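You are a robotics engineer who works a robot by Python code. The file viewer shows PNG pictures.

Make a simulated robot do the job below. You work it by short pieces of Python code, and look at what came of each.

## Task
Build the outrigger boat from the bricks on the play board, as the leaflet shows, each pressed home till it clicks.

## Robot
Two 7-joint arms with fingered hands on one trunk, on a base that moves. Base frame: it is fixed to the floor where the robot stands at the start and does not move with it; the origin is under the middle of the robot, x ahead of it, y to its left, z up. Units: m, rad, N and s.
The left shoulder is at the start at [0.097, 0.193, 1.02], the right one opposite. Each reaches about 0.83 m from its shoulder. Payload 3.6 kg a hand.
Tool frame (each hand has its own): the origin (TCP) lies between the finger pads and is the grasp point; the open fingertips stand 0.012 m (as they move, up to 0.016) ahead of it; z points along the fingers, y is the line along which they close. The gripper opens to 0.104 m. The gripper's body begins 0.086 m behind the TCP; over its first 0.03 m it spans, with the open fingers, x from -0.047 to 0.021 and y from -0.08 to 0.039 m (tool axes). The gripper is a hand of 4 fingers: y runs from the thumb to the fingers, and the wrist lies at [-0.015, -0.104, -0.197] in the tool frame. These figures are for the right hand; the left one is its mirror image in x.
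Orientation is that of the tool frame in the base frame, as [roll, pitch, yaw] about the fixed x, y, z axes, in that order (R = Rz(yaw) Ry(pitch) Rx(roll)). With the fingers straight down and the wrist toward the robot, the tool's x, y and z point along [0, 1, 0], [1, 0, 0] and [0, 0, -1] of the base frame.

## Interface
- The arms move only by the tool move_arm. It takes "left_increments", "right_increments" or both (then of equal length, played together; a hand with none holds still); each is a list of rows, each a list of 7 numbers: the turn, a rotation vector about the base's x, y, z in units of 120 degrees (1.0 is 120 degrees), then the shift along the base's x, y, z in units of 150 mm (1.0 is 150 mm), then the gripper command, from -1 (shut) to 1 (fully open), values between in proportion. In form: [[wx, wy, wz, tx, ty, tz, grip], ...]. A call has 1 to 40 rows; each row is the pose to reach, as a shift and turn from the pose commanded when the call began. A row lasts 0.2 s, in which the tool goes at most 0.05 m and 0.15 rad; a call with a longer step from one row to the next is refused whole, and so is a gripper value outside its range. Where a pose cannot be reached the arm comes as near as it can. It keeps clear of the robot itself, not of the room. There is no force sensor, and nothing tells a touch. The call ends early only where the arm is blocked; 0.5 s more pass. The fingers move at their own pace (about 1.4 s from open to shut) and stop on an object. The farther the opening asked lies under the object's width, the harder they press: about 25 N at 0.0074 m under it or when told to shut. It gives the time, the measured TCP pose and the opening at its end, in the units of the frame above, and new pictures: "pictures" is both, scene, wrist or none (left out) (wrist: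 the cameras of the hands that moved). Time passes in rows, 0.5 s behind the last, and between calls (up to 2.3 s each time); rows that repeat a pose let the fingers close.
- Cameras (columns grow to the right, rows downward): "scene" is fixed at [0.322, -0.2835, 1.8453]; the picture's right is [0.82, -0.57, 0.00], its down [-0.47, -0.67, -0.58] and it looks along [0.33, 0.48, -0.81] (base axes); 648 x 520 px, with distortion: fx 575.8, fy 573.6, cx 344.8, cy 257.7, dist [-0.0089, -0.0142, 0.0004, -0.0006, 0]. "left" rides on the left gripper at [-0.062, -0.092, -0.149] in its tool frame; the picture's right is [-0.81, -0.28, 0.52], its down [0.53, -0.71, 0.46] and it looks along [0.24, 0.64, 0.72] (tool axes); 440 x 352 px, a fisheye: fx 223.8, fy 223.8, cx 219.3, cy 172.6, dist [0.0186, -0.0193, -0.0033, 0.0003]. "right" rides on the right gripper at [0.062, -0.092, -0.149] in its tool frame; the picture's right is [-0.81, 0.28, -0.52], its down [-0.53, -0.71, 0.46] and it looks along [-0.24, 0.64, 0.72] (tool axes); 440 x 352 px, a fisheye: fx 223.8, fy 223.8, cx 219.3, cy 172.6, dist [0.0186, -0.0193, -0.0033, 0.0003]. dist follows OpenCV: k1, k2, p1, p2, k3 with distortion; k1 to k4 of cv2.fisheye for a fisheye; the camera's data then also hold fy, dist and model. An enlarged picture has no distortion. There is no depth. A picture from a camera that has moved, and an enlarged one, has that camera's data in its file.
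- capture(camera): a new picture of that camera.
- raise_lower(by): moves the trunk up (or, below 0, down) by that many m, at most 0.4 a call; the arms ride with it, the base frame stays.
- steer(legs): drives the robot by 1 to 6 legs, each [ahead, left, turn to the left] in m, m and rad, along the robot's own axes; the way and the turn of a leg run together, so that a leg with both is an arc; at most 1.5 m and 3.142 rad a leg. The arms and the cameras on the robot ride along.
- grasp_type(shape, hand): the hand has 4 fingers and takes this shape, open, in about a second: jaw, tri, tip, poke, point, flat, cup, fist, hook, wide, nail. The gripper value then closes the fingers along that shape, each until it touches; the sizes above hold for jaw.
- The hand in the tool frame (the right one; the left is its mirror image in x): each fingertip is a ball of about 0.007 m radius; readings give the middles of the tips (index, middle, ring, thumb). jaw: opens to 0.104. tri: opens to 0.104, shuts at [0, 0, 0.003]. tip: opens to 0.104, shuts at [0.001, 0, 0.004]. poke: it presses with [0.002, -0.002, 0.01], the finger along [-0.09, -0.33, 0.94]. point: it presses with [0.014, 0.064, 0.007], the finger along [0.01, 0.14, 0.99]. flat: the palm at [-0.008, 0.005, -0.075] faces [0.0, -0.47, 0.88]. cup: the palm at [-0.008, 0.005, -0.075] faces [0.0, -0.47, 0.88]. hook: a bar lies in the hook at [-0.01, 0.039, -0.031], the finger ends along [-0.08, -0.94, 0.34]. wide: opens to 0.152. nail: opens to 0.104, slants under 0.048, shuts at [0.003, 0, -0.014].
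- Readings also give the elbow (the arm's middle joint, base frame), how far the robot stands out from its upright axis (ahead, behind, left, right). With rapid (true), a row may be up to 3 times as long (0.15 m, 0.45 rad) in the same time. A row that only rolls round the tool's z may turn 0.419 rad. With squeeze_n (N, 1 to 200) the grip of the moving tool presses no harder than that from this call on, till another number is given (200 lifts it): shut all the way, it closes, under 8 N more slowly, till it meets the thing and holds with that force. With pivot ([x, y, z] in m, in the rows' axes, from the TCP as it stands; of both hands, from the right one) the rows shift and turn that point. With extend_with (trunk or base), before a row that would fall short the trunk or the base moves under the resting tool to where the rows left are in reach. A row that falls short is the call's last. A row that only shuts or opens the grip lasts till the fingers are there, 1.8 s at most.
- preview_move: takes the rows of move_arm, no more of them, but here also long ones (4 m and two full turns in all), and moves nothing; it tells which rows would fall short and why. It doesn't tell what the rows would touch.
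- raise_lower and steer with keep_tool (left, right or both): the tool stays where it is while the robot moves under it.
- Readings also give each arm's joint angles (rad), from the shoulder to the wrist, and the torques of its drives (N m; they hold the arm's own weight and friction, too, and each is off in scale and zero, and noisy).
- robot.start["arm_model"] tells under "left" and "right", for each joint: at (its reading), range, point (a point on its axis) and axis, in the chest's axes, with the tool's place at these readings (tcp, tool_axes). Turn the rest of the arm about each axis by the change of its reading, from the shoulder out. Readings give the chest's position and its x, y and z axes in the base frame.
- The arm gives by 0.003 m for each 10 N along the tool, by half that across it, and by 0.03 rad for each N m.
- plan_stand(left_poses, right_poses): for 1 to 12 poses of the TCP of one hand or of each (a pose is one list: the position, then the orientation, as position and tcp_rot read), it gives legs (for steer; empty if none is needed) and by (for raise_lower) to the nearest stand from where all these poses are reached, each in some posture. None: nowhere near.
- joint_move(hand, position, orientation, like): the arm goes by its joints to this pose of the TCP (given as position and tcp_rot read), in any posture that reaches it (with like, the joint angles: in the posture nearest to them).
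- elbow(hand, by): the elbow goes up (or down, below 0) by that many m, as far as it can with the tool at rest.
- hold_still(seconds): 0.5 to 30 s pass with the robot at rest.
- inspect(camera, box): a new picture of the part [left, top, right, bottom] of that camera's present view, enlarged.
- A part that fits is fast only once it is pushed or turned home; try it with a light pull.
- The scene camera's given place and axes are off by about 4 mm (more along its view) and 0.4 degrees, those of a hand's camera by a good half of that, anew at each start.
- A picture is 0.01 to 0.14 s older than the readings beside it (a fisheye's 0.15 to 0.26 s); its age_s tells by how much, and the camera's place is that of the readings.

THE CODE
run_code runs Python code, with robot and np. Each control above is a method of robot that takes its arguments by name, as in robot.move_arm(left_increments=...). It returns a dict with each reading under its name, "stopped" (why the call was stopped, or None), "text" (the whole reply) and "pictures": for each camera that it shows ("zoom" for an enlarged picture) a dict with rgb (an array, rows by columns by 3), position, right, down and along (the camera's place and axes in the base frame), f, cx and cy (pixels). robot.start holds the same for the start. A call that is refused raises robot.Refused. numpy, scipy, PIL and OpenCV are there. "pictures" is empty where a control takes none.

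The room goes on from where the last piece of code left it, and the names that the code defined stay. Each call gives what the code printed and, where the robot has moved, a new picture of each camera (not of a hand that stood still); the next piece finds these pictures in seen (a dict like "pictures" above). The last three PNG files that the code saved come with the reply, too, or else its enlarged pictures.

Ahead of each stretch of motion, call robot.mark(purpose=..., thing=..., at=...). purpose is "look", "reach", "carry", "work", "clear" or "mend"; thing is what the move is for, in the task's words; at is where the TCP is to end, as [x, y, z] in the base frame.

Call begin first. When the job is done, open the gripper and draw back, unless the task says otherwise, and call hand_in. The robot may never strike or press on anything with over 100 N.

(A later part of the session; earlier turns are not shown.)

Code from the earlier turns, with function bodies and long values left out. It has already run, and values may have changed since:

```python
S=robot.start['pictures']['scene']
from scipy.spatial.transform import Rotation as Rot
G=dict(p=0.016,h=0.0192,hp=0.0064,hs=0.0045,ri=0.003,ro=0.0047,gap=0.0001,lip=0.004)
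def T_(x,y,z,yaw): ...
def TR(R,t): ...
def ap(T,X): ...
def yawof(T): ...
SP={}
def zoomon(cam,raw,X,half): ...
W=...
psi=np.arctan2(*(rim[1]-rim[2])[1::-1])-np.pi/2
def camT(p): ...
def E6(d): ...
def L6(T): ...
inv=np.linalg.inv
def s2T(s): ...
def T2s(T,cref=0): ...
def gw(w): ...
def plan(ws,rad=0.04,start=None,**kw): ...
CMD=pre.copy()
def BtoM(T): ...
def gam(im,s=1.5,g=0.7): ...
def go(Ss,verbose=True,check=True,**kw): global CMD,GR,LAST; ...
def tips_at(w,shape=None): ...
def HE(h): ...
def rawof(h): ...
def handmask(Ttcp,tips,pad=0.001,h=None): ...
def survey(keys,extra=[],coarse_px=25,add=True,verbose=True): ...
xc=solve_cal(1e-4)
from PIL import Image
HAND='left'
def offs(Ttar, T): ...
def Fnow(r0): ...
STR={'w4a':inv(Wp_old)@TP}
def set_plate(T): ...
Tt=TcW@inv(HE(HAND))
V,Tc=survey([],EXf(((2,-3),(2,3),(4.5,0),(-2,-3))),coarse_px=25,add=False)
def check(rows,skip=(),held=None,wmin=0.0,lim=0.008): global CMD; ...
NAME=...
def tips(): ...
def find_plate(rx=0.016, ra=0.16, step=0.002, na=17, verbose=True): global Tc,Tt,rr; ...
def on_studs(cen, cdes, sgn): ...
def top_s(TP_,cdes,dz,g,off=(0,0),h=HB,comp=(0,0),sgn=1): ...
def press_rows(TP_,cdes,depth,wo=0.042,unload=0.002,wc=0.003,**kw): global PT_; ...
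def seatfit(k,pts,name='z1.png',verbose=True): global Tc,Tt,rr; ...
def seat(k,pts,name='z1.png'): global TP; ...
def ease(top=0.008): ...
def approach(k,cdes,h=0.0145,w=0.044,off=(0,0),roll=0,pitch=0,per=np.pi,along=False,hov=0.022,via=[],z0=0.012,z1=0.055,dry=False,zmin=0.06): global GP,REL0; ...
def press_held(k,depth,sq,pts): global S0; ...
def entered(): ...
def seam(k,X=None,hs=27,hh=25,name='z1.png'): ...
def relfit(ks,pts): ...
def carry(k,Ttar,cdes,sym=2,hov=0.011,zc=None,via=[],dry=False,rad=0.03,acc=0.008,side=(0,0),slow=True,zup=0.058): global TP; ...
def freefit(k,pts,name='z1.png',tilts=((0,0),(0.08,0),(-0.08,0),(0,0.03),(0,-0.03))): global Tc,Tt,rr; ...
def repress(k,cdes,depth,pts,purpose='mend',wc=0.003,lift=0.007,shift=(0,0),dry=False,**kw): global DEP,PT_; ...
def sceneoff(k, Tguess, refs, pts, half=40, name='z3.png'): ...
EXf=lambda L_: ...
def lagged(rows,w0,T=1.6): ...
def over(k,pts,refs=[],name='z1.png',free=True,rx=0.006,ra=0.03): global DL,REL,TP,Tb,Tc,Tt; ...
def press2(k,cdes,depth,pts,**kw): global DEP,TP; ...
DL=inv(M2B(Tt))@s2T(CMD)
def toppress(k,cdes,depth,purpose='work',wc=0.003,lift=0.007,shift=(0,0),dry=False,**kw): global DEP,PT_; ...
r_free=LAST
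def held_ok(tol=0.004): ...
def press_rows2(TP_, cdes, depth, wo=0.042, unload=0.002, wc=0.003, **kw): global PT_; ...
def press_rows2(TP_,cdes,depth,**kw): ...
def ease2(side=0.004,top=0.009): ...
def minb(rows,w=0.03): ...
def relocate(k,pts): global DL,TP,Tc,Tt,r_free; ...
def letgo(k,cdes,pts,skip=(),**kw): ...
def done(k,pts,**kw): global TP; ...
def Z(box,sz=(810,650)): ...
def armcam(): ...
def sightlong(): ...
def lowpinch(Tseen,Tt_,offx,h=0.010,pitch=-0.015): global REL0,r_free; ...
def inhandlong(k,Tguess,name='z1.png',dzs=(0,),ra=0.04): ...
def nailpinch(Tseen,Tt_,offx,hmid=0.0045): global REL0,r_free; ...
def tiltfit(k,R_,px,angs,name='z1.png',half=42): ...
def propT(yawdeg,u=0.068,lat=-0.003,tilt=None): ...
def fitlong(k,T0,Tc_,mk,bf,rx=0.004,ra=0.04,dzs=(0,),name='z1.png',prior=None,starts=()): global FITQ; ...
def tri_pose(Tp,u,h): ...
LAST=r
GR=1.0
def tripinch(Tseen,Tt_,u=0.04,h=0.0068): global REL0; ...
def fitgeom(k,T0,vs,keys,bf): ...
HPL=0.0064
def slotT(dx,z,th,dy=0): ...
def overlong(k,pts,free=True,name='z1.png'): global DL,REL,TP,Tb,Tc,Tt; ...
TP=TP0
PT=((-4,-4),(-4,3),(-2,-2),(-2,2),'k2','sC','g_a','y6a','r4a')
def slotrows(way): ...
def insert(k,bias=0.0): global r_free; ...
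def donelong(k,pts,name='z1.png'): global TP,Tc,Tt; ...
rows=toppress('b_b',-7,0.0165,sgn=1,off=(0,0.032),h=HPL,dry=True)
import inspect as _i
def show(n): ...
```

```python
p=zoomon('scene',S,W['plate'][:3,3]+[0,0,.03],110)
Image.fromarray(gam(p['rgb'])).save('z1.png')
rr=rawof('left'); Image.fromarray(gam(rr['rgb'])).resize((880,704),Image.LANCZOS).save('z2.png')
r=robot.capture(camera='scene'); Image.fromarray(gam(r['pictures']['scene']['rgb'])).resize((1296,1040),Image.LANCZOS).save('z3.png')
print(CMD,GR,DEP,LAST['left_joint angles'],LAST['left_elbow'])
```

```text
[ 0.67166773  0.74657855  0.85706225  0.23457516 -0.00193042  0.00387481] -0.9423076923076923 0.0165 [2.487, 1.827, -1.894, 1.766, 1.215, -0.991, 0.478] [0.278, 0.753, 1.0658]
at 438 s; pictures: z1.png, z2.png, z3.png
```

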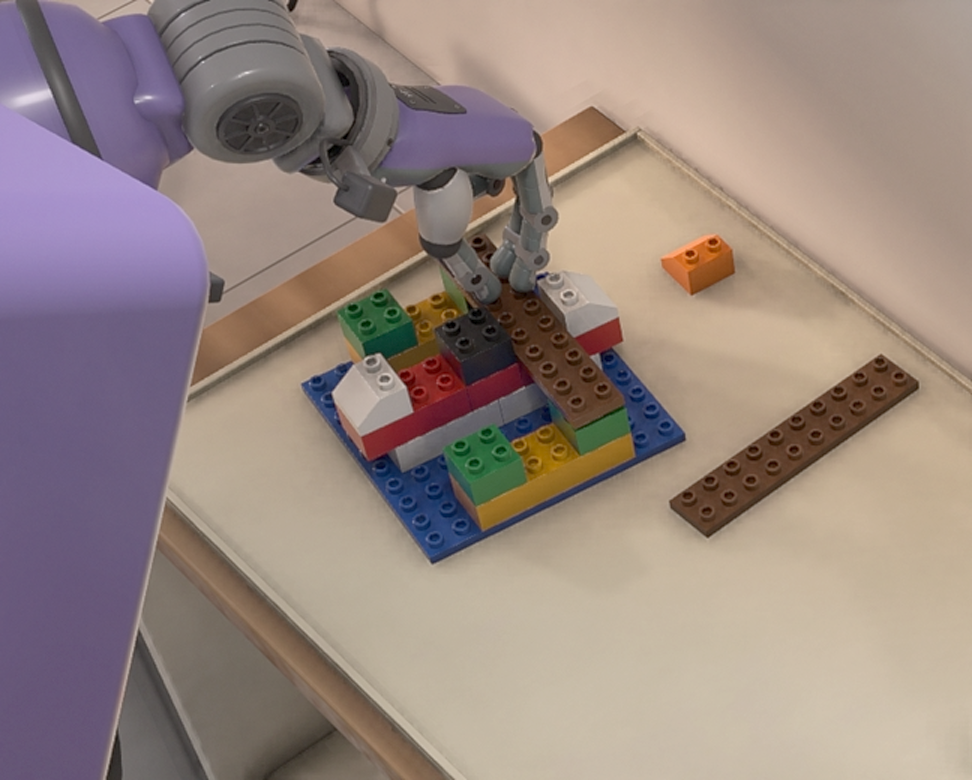

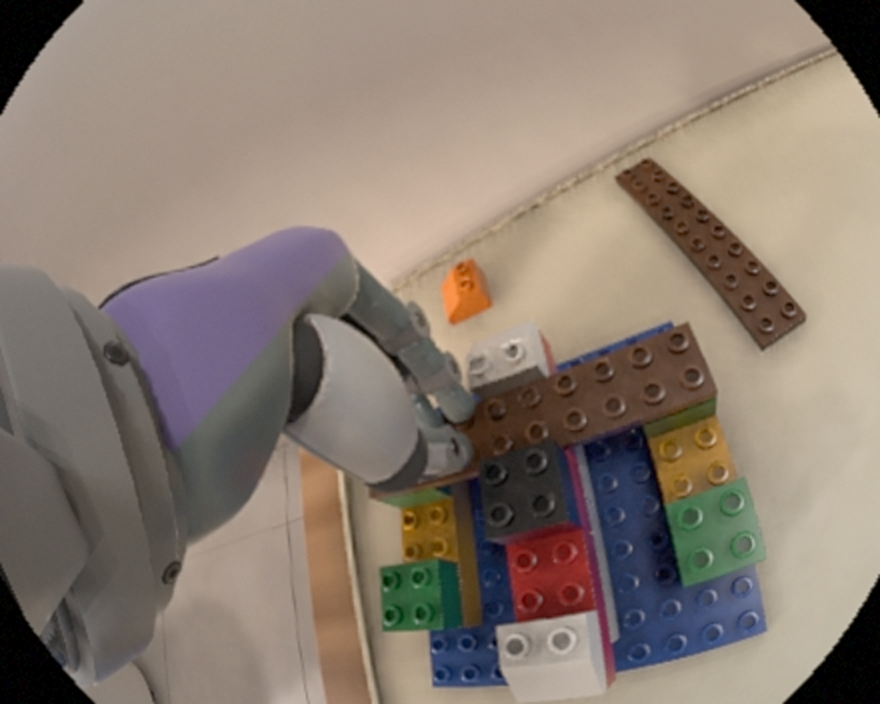

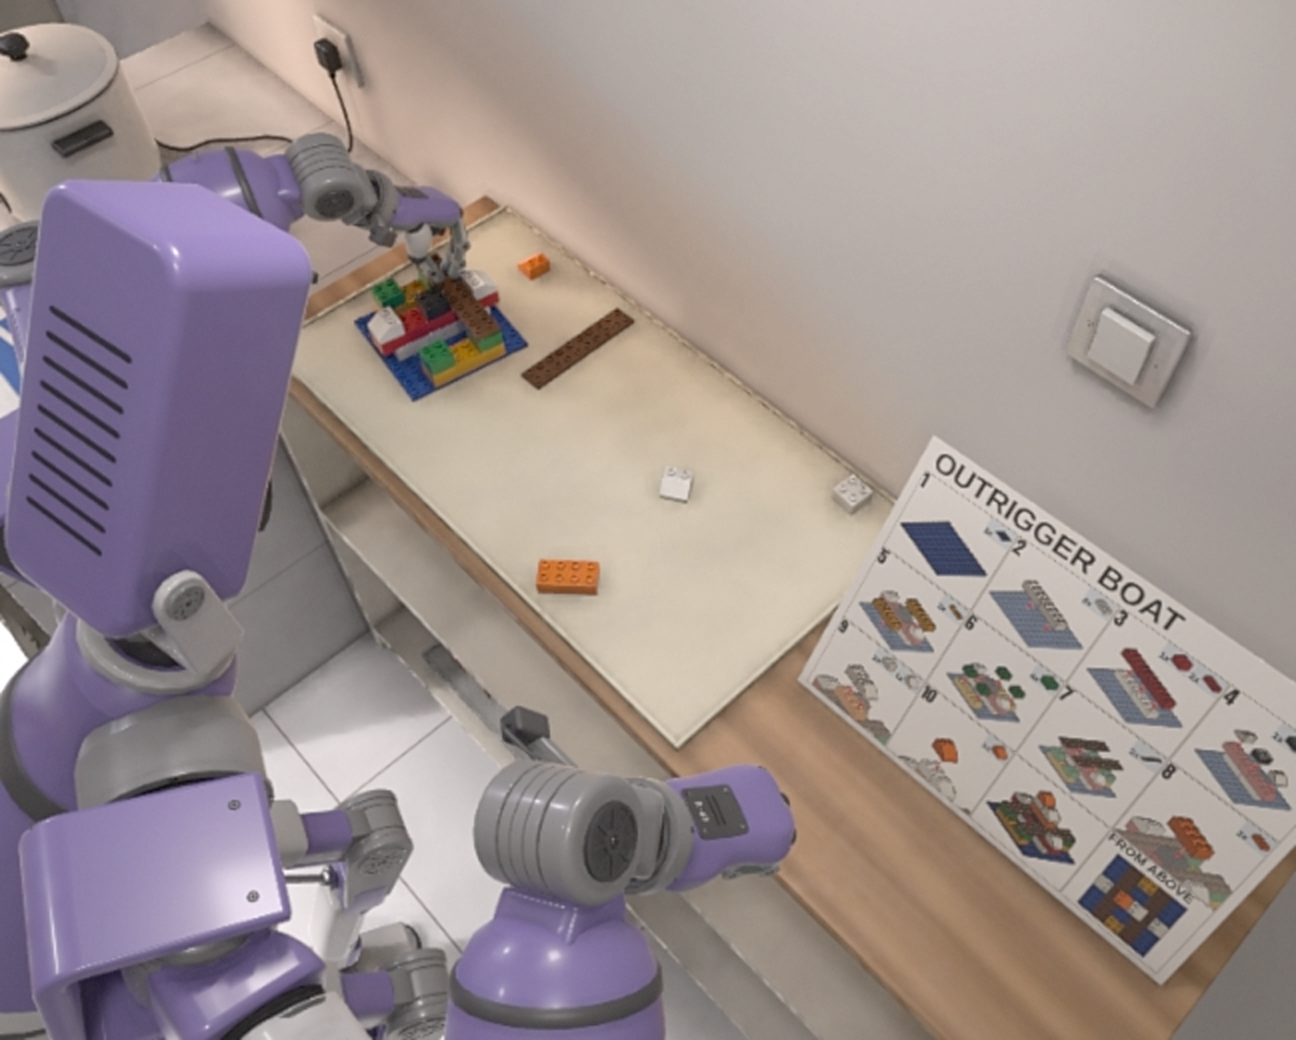

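```python
def plate_by_survey(pts):
    V,Tc_s=survey([],EXf(pts),coarse_px=25,add=False)
    Tc_a=BtoM(camT(rawof(HAND))@E6(xc[7:13]))
    # the arm's picture of the model's middle, slid along the view onto the board's height
    D=Tc_a@inv(Tc_s); T=D@W['plate']; X=ap(D,ap(W['plate'],[0,0,.04])); v=X-Tc_a[:3,3]; X=X+v*((W['plate'][2,3]+.04-X[2])/v[2])
    Tn=TR(Rot.from_euler('z',yawof(T)).as_matrix(),np.r_[X[:2],W['plate'][2,3]])
    print('plate shift',(L6(inv(W['plate'])@Tn)*1e3).round(1)[[0,1,5]]); set_plate(Tn)
plate_by_survey(PT); TP=W['b_b'].copy()
V,Tc=survey([],EXf(PT),coarse_px=25,add=False); Tt=Tc@inv(HE(HAND))
print('tips',((ap(Tt,np.array(LAST[HAND+'_fingertips']))-W['b_b'][:3,3])@W['plate'][:3,:3]*1e3).round(1)[[0,1,3]].tolist())
for sg in(1,-1):
    d,c,e=on_studs(np.array([0,-0.032]),-7,sg); print(sg,d,np.degrees(c+yawof(W['plate'])-psi),e)
    for cd in(-7,83,-97):
        for oy in(-0.032,-0.048):
            s=top_s(TP,cd,0.0,gw(0.003),off=(0,oy),h=HPL,sgn=sg)
            Tm=BtoM(s2T(s)); print('  ',cd,oy,check([s],skip=['b_b','plate'])[1],((ap(Tm,np.array(tips_at(0.003)))-TP[:3,3])@W['plate'][:3,:3]*1e3).round(1)[[0,1,3]].tolist())
print((L6(DL)*1e3).round(1))
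```

```text
survey med 0.35 1401 vs pred [ 4.3 -1.5  0.6 -3.4 -2.9 -1.7]
plate shift [-0.3  4.1 -4.3]
survey med 0.34 1360 vs pred [ 0.8  0.5  1.8 -0.9 -1.5  1.3]
tips [[9.7, 20.4, 20.7], [6.6, 37.8, 20.1], [-9.9, 24.4, 19.9]]
1 [-0.00020897 -0.03539898] 4.700548852230599 0.0027794501510849993
   -7 -0.032 {'sA': 1.9} [[10.9, -42.1, 17.9], [7.1, -25.5, 17.5], [-7.6, -37.5, 18.5]]
   -7 -0.048 {'g_d': 6.3} [[10.9, -58.1, 17.9], [7.1, -41.5, 17.5], [-7.6, -53.5, 18.5]]
   83 -0.032 {'k2': 1.9, 'sA': -0.0} [[10.1, -21.1, 17.9], [-6.5, -24.9, 17.5], [5.5, -39.6, 18.5]]
   83 -0.048 {'k2': 7.9, 'g_d': 6.4} [[10.1, -37.1, 17.9], [-6.5, -40.9, 17.5], [5.5, -55.6, 18.5]]
   -97 -0.032 {'k2': 4.0} [[-10.1, -42.9, 17.9], [6.5, -39.1, 17.5], [-5.5, -24.4, 18.5]]
   -97 -0.048 {'g_d': 5.9} [[-10.1, -58.9, 17.9], [6.5, -55.1, 17.5], [-5.5, -40.4, 18.5]]
-1 [-0.00022801 -0.02868032] -22.299451147769403 0.0028493094404160885
   -7 -0.032 {'k2': 4.5, 'sA': 1.0} [[6.7, -39.7, 17.9], [10.8, -23.2, 17.5], [-7.7, -27.2, 18.5]]
   -7 -0.048 {'g_d': 6.3} [[6.7, -55.7, 17.9], [10.8, -39.2, 17.5], [-7.7, -43.2, 18.5]]
   83 -0.032 {'k2': 1.0, 'sA': 2.4} [[7.7, -25.3, 17.9], [-8.8, -21.2, 17.5], [-4.8, -39.7, 18.5]]
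   83 -0.048 {'k2': 7.9, 'g_d': 6.4} [[7.7, -41.3, 17.9], [-8.8, -37.2, 17.5], [-4.8, -55.7, 18.5]]
   -97 -0.032 {'sA': 4.5} [[-7.7, -38.7, 17.9], [8.8, -42.8, 17.5], [4.8, -24.3, 18.5]]
   -97 -0.048 {'g_d': 5.9} [[-7.7, -54.7, 17.9], [8.8, -58.8, 17.5], [4.8, -40.3, 18.5]]
[-1.   0.9  0.   4.1 -2.  -0.9]
at 438 s; pictures: scene, 2158_zoom.png, 2159_zoom.png, 2160_zoom.png
```

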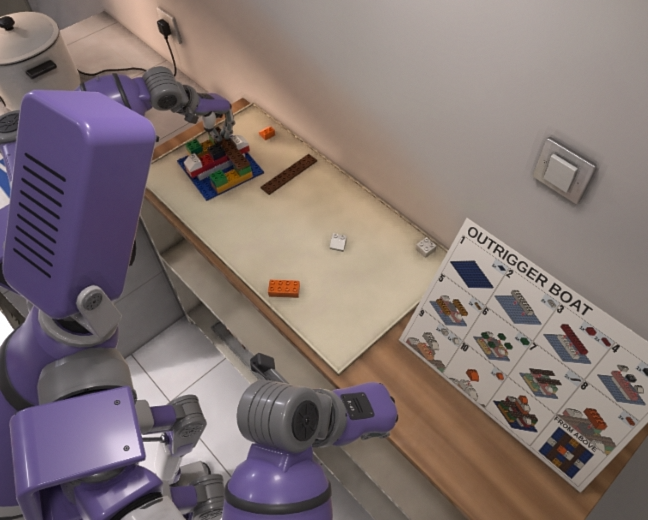

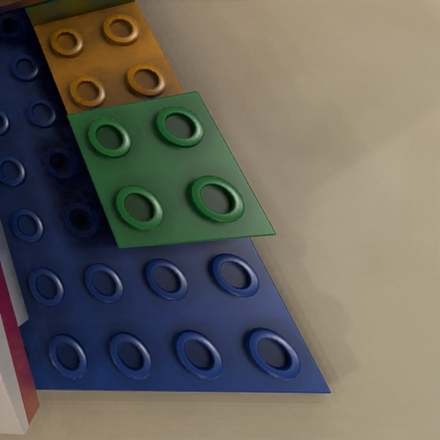

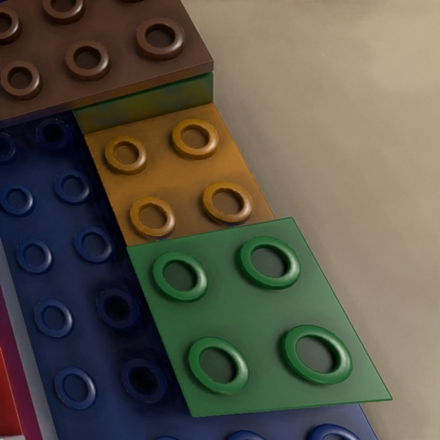

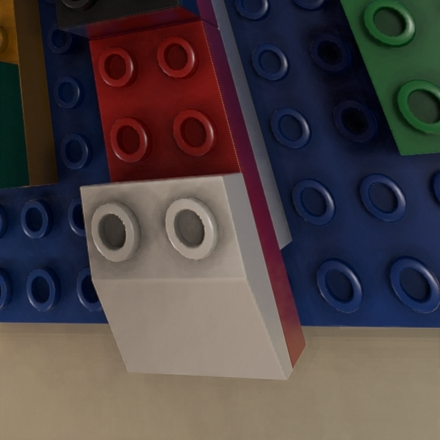

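```python
gc=gw(0.003)
rows=[PT_(z,GR) for z in(-DEP*.75,-DEP*.45,-DEP*.15,0.003)]
a=PT_(0.021,gc); b=top_s(TP,-7,0.021,gc,off=(0,-0.032),h=HPL,sgn=1); c=top_s(TP,-7,0.009,gc,off=(0,-0.032),h=HPL,sgn=1)
r2_=plan([a,b,c],0.008,start=rows[-1],v0=0.006,acc=0.008)
rows=np.vstack([rows,r2_,r2_[-1:],r2_[-1:]])
fine=np.vstack([rows[i]+(rows[i+1]-rows[i])*f for i in range(3,len(rows)-1) for f in(0,.33,.66)])
print(len(rows),check(fine[:40],skip=['plate'])[1],check(fine[-20:],skip=['plate'])[1],check(rows)[2])
print(((rows[:,:3]-rows[0,:3])@W['plate'][:3,:3]*1e3).round(1))
```

```text
13 {'k2': 5.3, 'b_b': 2.5, 'sA': 2.2} {'sA': 7.1} every row is in reach
[[  0.    0.    0. ]
 [  0.3  -0.    5. ]
 [  0.5  -0.    9.9]
 [  0.6  -0.   15.4]
 [  0.6  -0.   24.7]
 [  0.8 -10.9  33.4]
 [  1.3 -31.8  33.4]
 [  1.7 -48.9  33.4]
 [  2.  -61.6  32.6]
 [  2.1 -64.9  25.6]
 [  2.1 -64.9  21.4]
 [  2.1 -64.9  21.4]
 [  2.1 -64.9  21.4]]
at 438 s; pictures: scene
```

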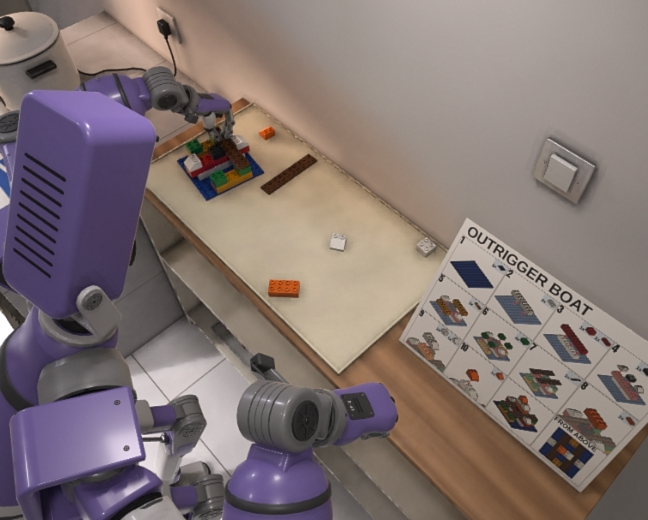

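```python
rows=[PT_(z,GR) for z in(-DEP*.75,-DEP*.45,-DEP*.15,0.003,0.010)]
a=PT_(0.026,gc); b=top_s(TP,-7,0.026,gc,off=(0,-0.032),h=HPL,sgn=1); c=top_s(TP,-7,0.009,gc,off=(0,-0.032),h=HPL,sgn=1)
r2_=plan([a,b,c],0.008,start=rows[-1],v0=0.005,acc=0.004,acc1=0.004)
rows=np.vstack([rows,r2_,r2_[-1:],r2_[-1:]])
print(((rows[:,:3]-rows[0,:3])@W['plate'][:3,:3]*1e3).round(1)[:,1:].tolist())
robot.mark(purpose='work',thing=NAME['b_b'],at=[float(v) for v in c[:3]])
go(rows); print(tips())
relocate('b_b',PT)
T=donelong('b_b',PT)
```

```text
[[0.0, 0.0], [-0.0, 5.0], [-0.0, 9.9], [-0.0, 15.4], [-0.0, 22.4], [-0.0, 28.4], [-2.6, 36.9], [-14.6, 38.4], [-30.1, 38.4], [-46.2, 38.4], [-59.1, 38.2], [-64.9, 31.4], [-64.9, 24.8], [-64.9, 21.4], [-64.9, 21.4], [-64.9, 21.4]]
n 16 err [ 0.   0.5 -0.1  4.  -0.1 -0.3] w 0.0033 stop None q [2.46, 1.78, -1.86, 1.96, 1.12, -1.1, 0.72] el z 1.071
[[-8.6, 8.6, 3.7], [9.1, 8.0, 3.9], [-0.7, -10.6, 2.8]]
plate moved [ 4.   3.5 -0. ] score 1.56
survey med 0.28 1519 vs pred [-0.3  0.8  1.3 -1.8 -3.3 -2.6]
DL [-2.2  0.3  0.4  0.7  1.4  5.1] tips [[6.4, -44.0, 26.7], [1.8, -26.9, 26.4], [-14.1, -40.7, 27.6]]
plate moved [ 0.  -0.5 -5. ] score 1.33
survey med 0.27 1524 vs pred [-0.1  1.2  0.9  0.6 -0.8  0.8]
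b_b fit 255 306 med 0.22 sd [0.03 0.03 0.06 1.64 0.63 0.3 ]
OFF [  0.2   0.    1.5 -13.3 -38.1  -0.3] gaps at y=-64,0,64 [2.4 1.5 0.7] tips [[6.5, -44.0, 26.7], [1.8, -26.9, 26.4], [-14.1, -40.7, 27.6]]
at 442 s; pictures: scene, left, z2.png, z1.png
```

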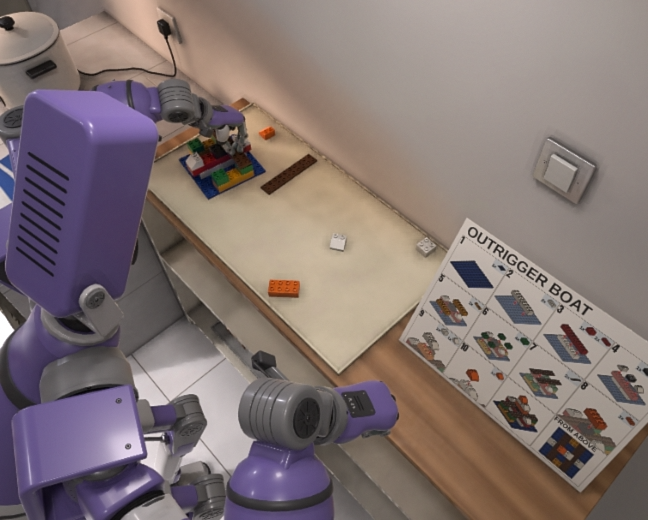

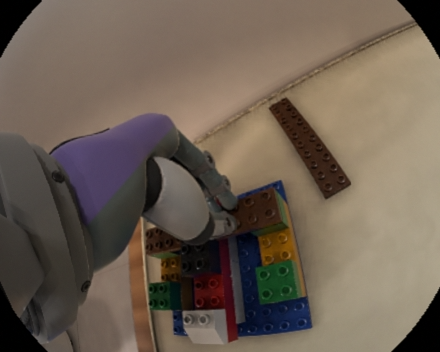

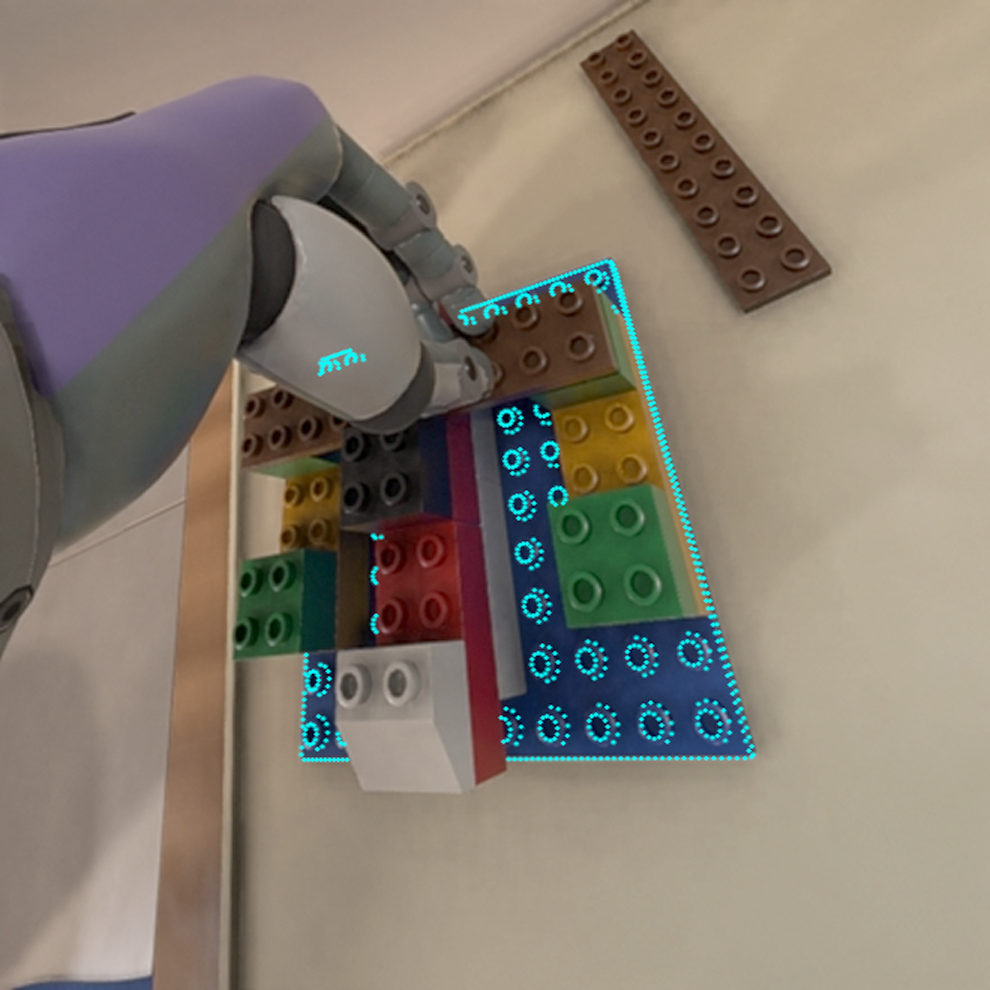

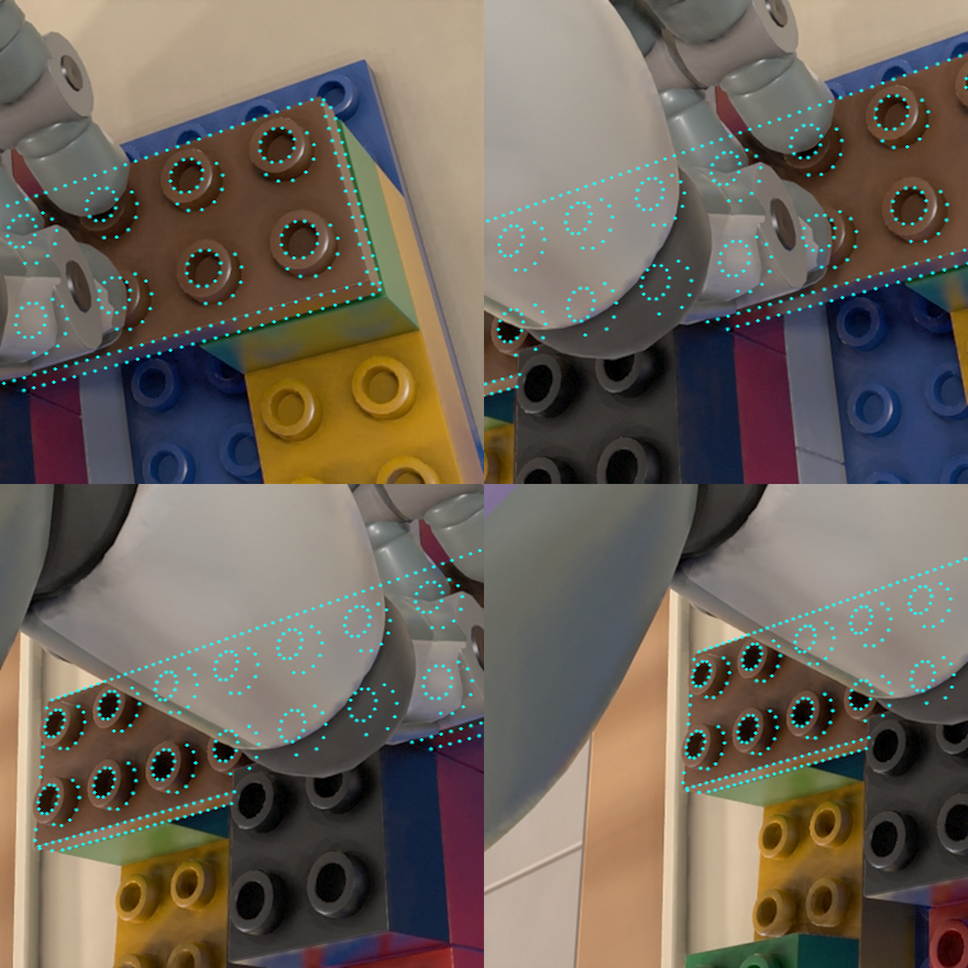

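```python
toppress('b_b',-7,0.019,off=(0,-0.032),h=HPL,sgn=1,shift=(0.0008,-0.0005))
T=donelong('b_b',PT)
```

```text
(9, {'r4b': 3.1, 'g_d': -3.0, 'sA': -2.7}, 'every row is in reach')
n 9 err [  0.2  -1.1  21.6  -5.   -2.4 -12.1] w 0.0026 stop None q [2.42, 1.77, -1.87, 1.94, 1.1, -1.04, 0.72] el z 1.0732
F [-8.  -0.9 37.4] [[-9.5, 8.5, 3.8], [9.1, 7.2, 3.0], [1.4, -9.2, 3.0]]
plate moved [ 1.2  0.5 -0. ] score 1.40
survey med 0.28 1455 vs pred [-0.2  0.4  0.8  1.  -0.6  0.9]
b_b fit 270 368 med 0.34 sd [0.03 0.03 0.06 1.54 0.57 0.27]
OFF [  0.1  -0.1   1.    0.6 -68.3  -0.7] gaps at y=-64,0,64 [1.  1.  1.1] tips [[10.8, -46.6, 18.7], [5.5, -28.7, 19.4], [-8.8, -39.7, 19.3]]
at 444 s; pictures: scene, left, z2.png, z1.png
```

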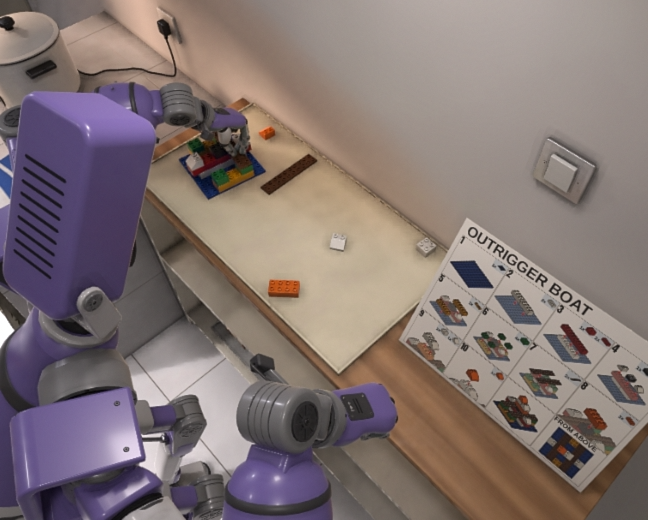

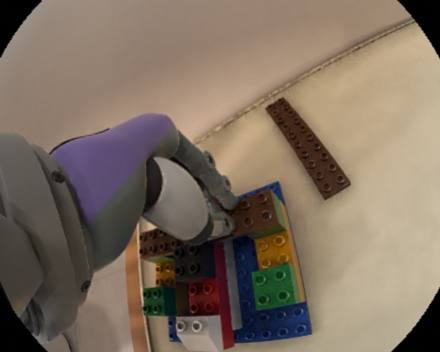

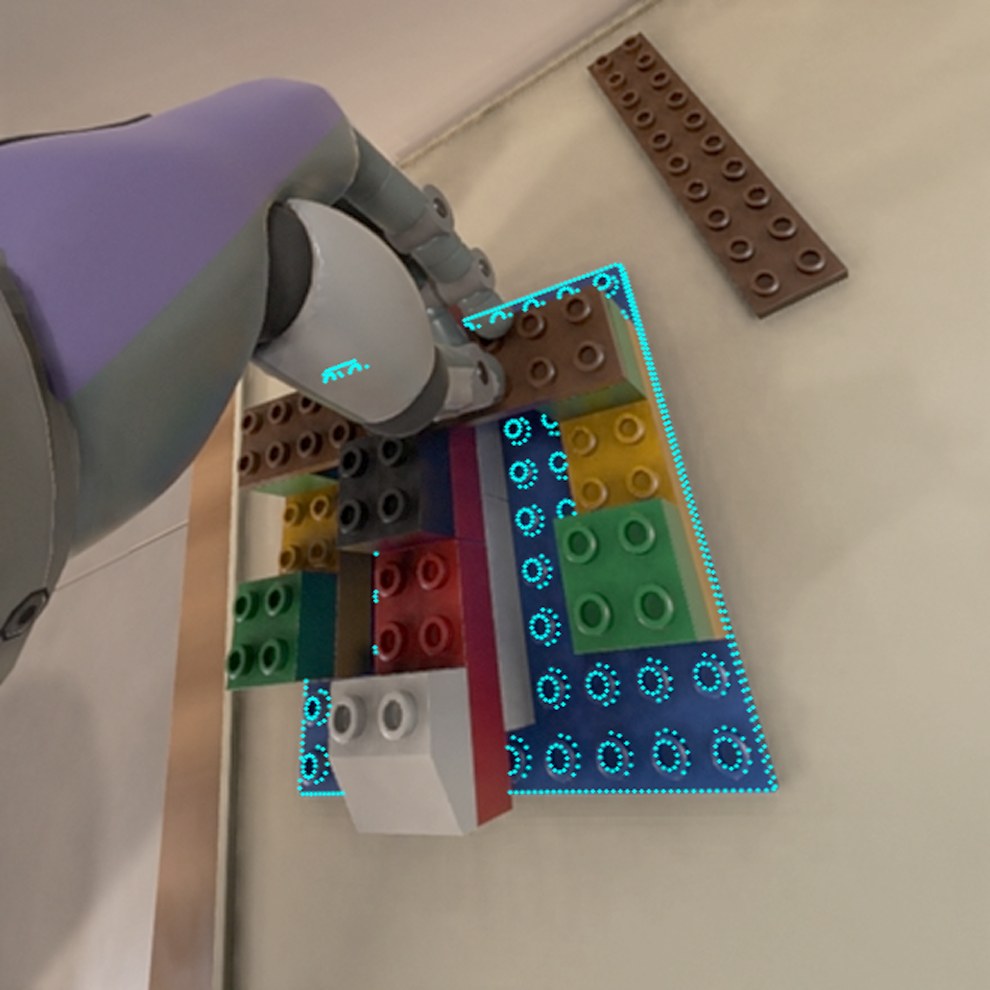

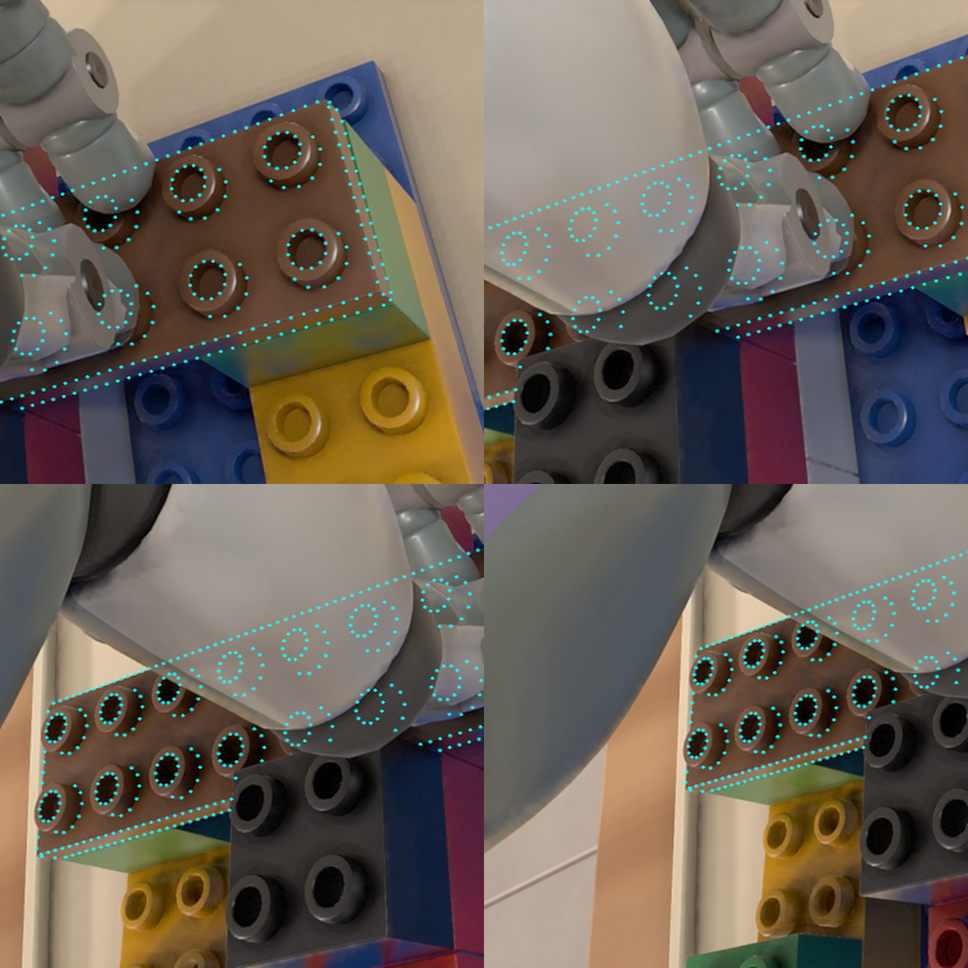

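```python
def rolled(s,ang,dz,piv=(0,0.008,0.010)):
    T=s2T(s); P=ap(T,np.array(piv)); Rm=Rot.from_rotvec(W['plate'][:3,1]*ang).as_matrix()
    T2=TR(Rm@T[:3,:3],P+Rm@(T[:3,3]-P)+[0,0,dz]); return np.r_[T2s(T2,s[3]),s[6]]
S0=np.r_[CMD,GR]
rows=[rolled(S0,0.09*f,-0.002*g_) for f,g_ in((.3,0),(.65,.2),(.9,.6),(1,1),(1,1),(1,1),(1,1))]
print(check(rows)[2],((rows[-1]-S0)*1e3).round(1))
robot.mark(purpose='work',thing=NAME['b_b'],at=[float(v) for v in rows[-1][:3]])
go(rows); print('F',Fnow(r_free),tips())
T=donelong('b_b',PT)
```

```text
every row is in reach [ 0.9  0.  -1.3 -1.  19.9 87.8  0. ]
n 7 err [  2.3  -1.6  21.1  -0.   -2.3 -19.7] w 0.0026 stop None q [2.42, 1.7, -1.85, 1.87, 1.17, -1.11, 0.68] el z 1.0786
F [-5.2  0.7 37.4] [[-9.5, 8.5, 3.8], [9.2, 5.8, 3.1], [0.2, -11.1, 2.8]]
plate moved [ 0.  -1.3  5. ] score 1.34
survey med 0.25 1454 vs pred [-0.1  1.3  1.3  1.3 -1.6 -3.2]
b_b fit 261 363 med 0.31 sd [0.03 0.02 0.06 1.55 0.57 0.24]
OFF [  0.1  -0.2   1.1   0.1 -67.8  -1.4] gaps at y=-64,0,64 [1.1 1.1 1.1] tips [[12.7, -45.9, 17.0], [6.1, -28.2, 18.2], [-8.4, -40.6, 19.6]]
at 446 s; pictures: scene, left, z2.png, z1.png
```

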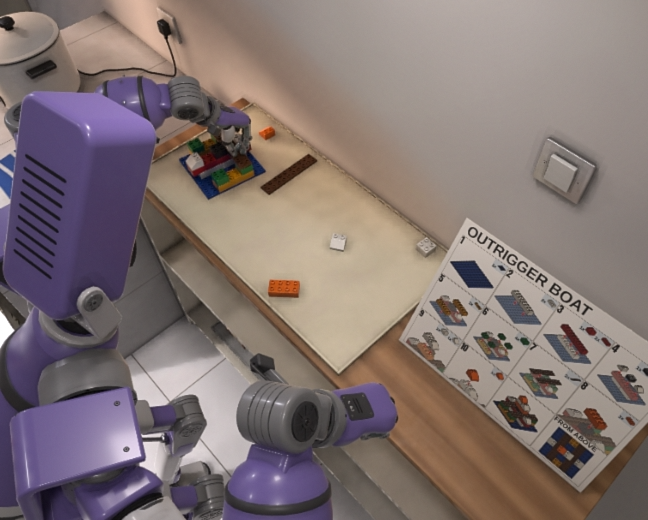

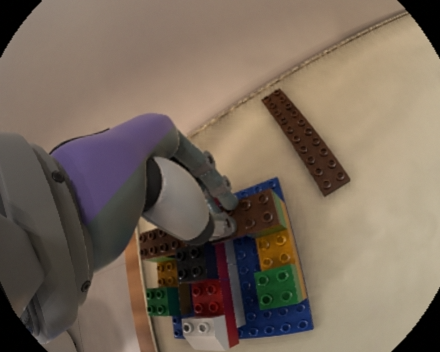

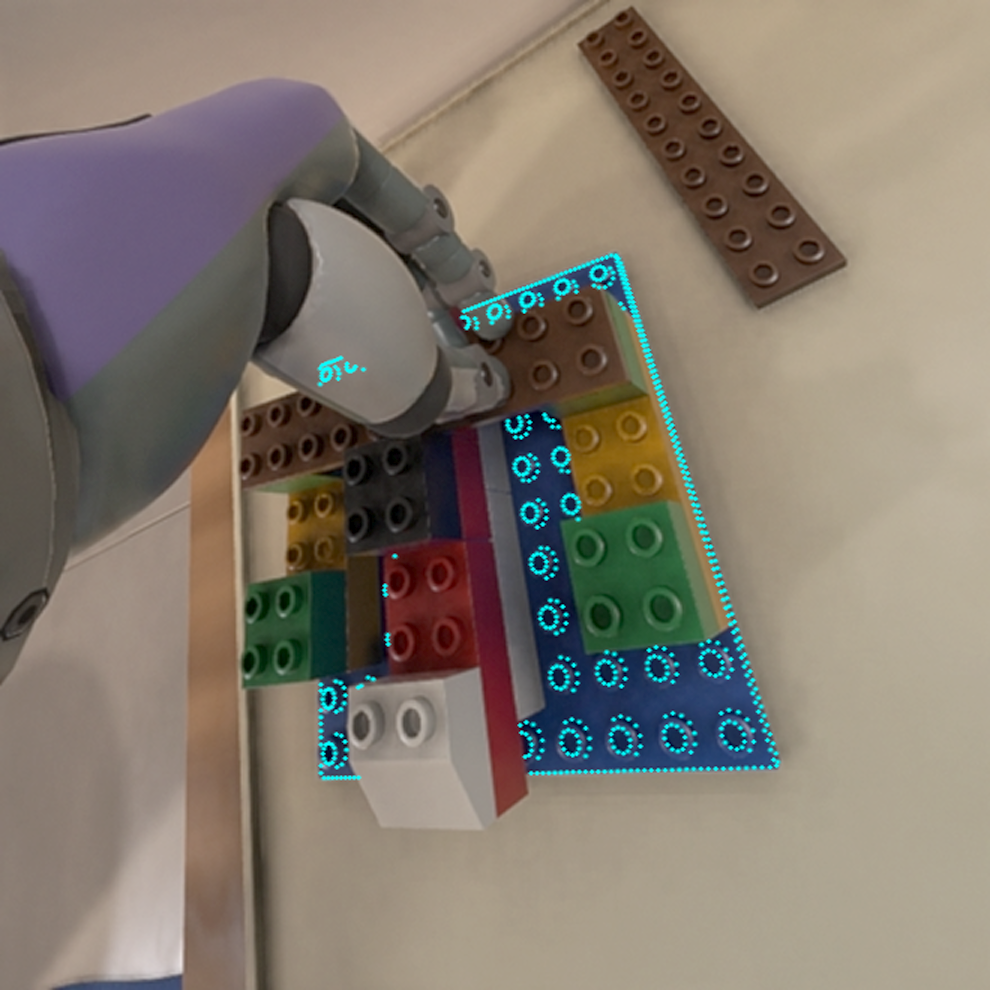

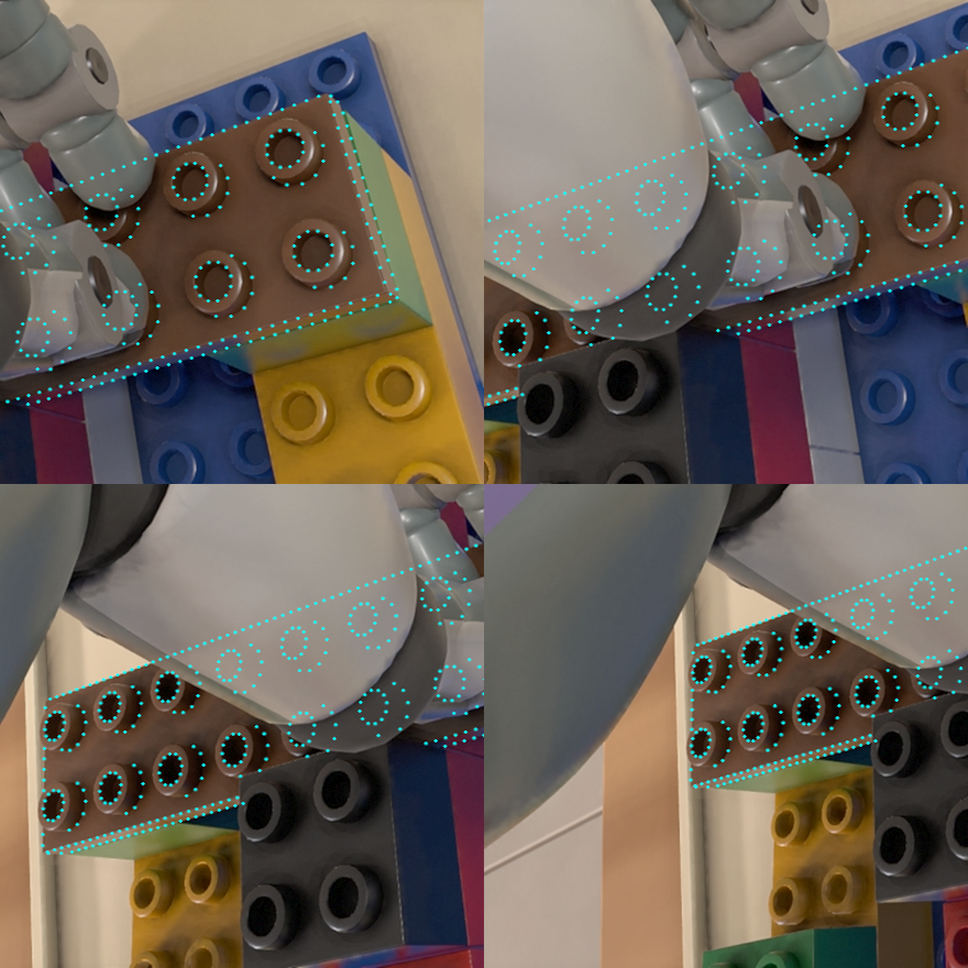

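```python
X=ap(W['g_d'],[0,0,0.019]); X=W['g_d'][:3,3]+W['plate'][:3,:3]@[0,-0.016,0.019]
seam('b_b',X=X,hs=20,hh=24)
p=zoomon('left',rawof('left'),W['b_b'][:3,3]+W['plate'][:3,:3]@[0.008,-0.036,0.012],26); Image.fromarray(gam(p['rgb'])).resize((900,900),Image.LANCZOS).save('z2.png')
p=zoomon('scene',S,W['b_b'][:3,3]+W['plate'][:3,:3]@[0.0,-0.036,0.012],24); Image.fromarray(gam(p['rgb'])).resize((1080,866),Image.LANCZOS).save('z3.png')
print(G)
```

```text
{'p': 0.016, 'h': 0.0192, 'hp': 0.0064, 'hs': 0.00414, 'ri': 0.00292, 'ro': 0.0047, 'gap': 0.0003, 'lip': 0.0065}
at 446 s; pictures: z1.png, z2.png, z3.png
```

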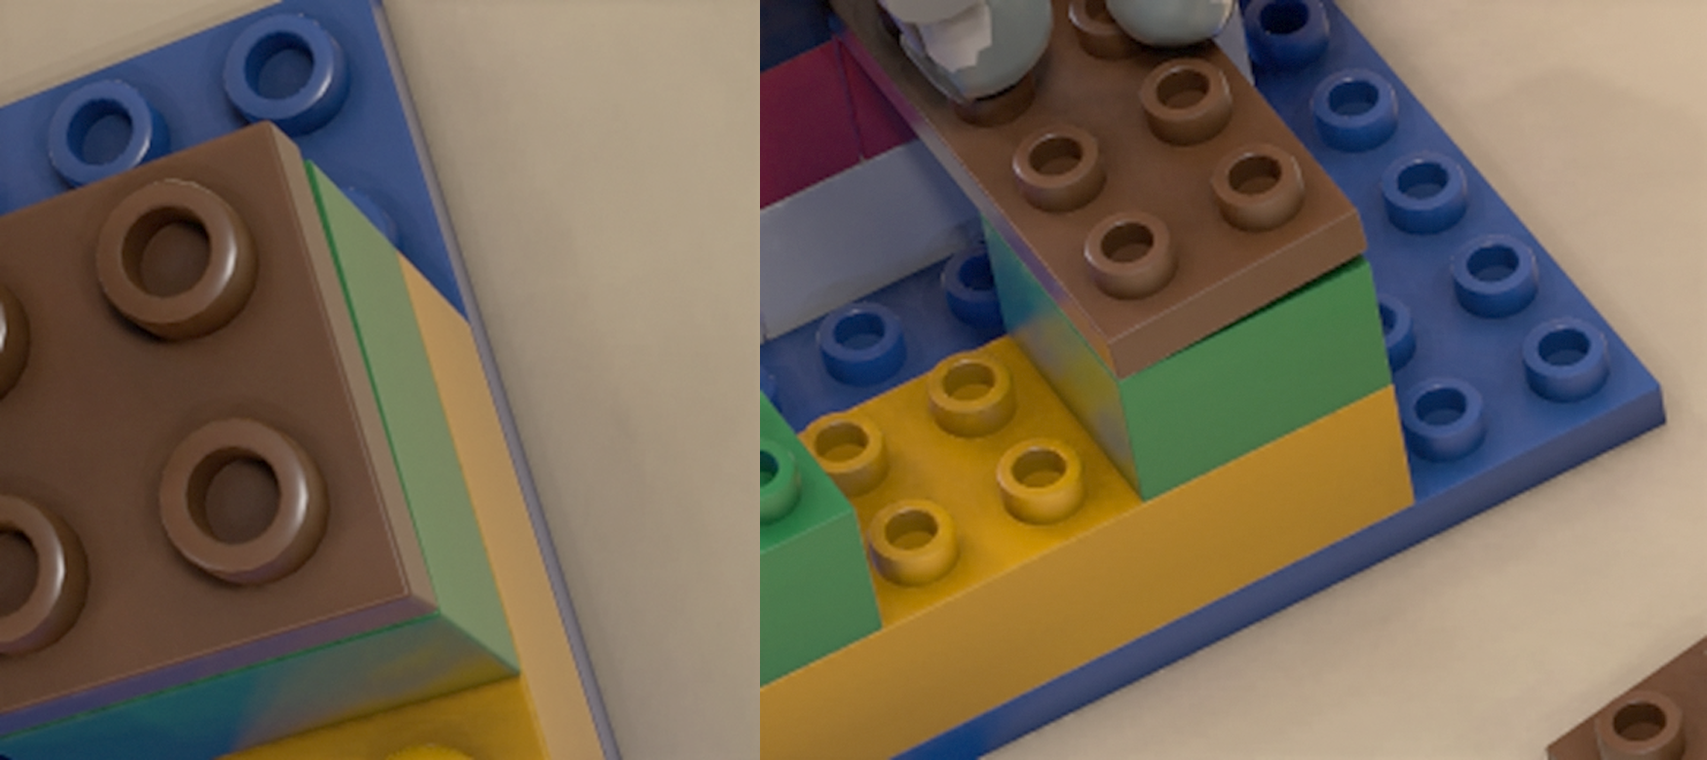

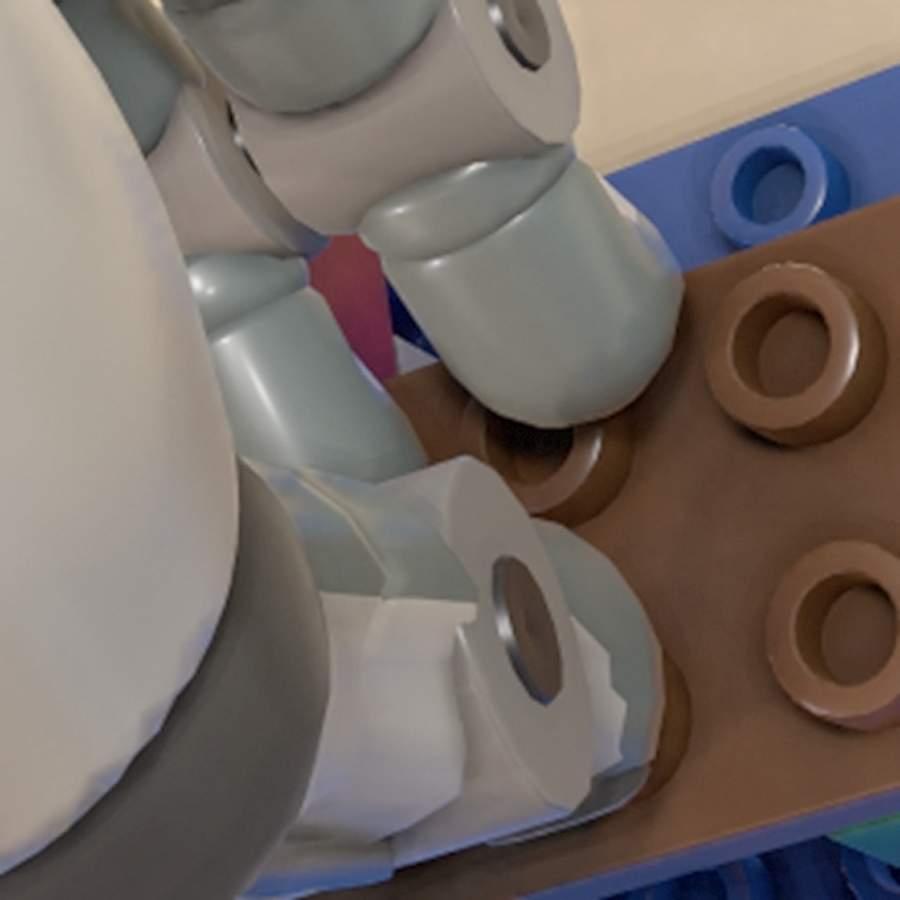

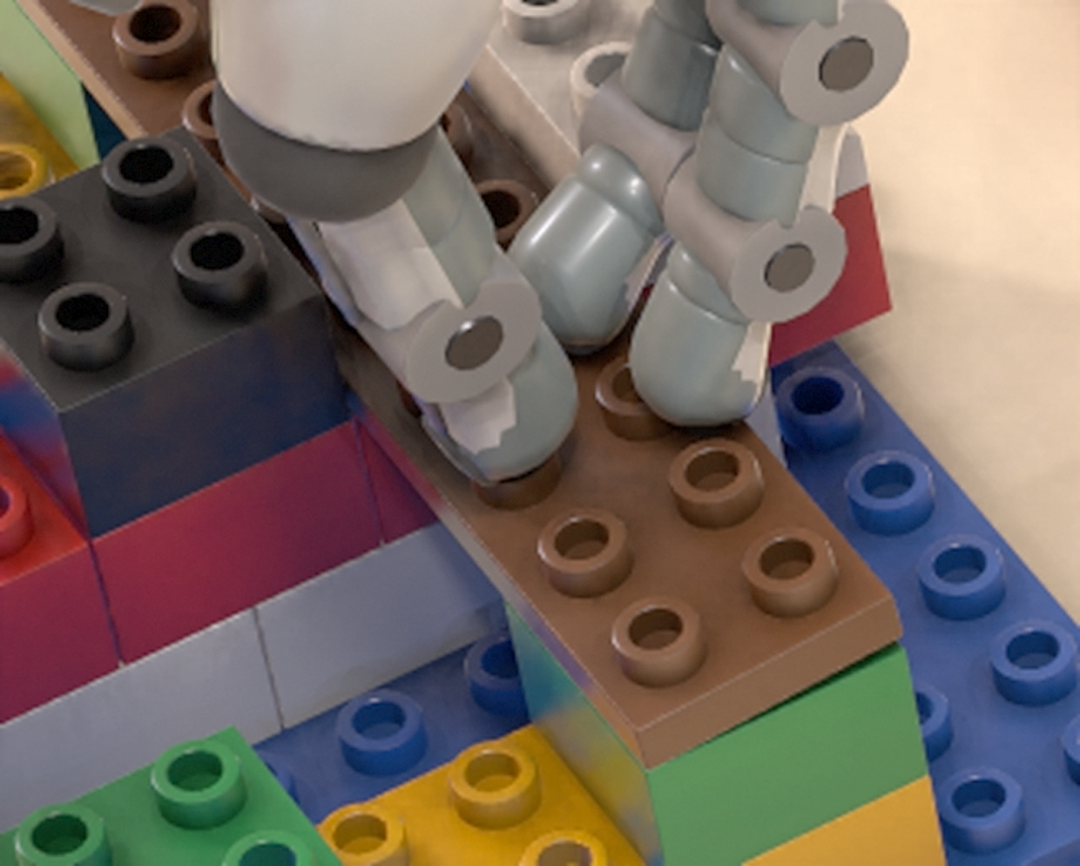

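```python
OFFT=(0.0165,-0.032)
rows=[rolled(PT_(z,GR),0.09*f,0) for z,f in((-0.0165,.8),(-0.011,.55),(-0.005,.3),(0.001,.1),(0.006,0))]
c=top_s(TP,-7,0.009,gc,off=OFFT,h=HPL,sgn=1); a=PT_(0.009,gc)
rows+=[a+(c-a)*f for f in(0.15,0.55,0.9,1,1,1)]
print(check(rows[4:],skip=['plate']))
robot.mark(purpose='mend',thing=NAME['b_b'],at=[float(v) for v in c[:3]])
go(rows); print(tips())
relocate('b_b',PT)
```

```text
(7, {'b_b': 5.1, 'sA': 5.5}, 'every row is in reach')
n 11 err [ 0.4 -0.4  2.1 -6.  -2.4 -2.1] w 0.0045 stop None q [2.4, 1.71, -1.83, 1.88, 1.14, -1.06, 0.7] el z 1.0779
[[-9.5, 8.5, 3.8], [9.5, 8.8, 4.3], [-0.8, -9.8, 2.8]]
plate moved [-1.8  1.8 50. ] score 1.39
survey med 0.27 1012 vs pred [-0.5  0.1  0.6 -1.5 -3.  -3.3]
DL [-1.2  0.1  0.9  2.6  2.4 -0.1] tips [[26.4, -48.5, 26.7], [23.5, -29.7, 26.1], [6.9, -43.0, 27.6]]
at 448 s; pictures: scene, left, z2.png
```

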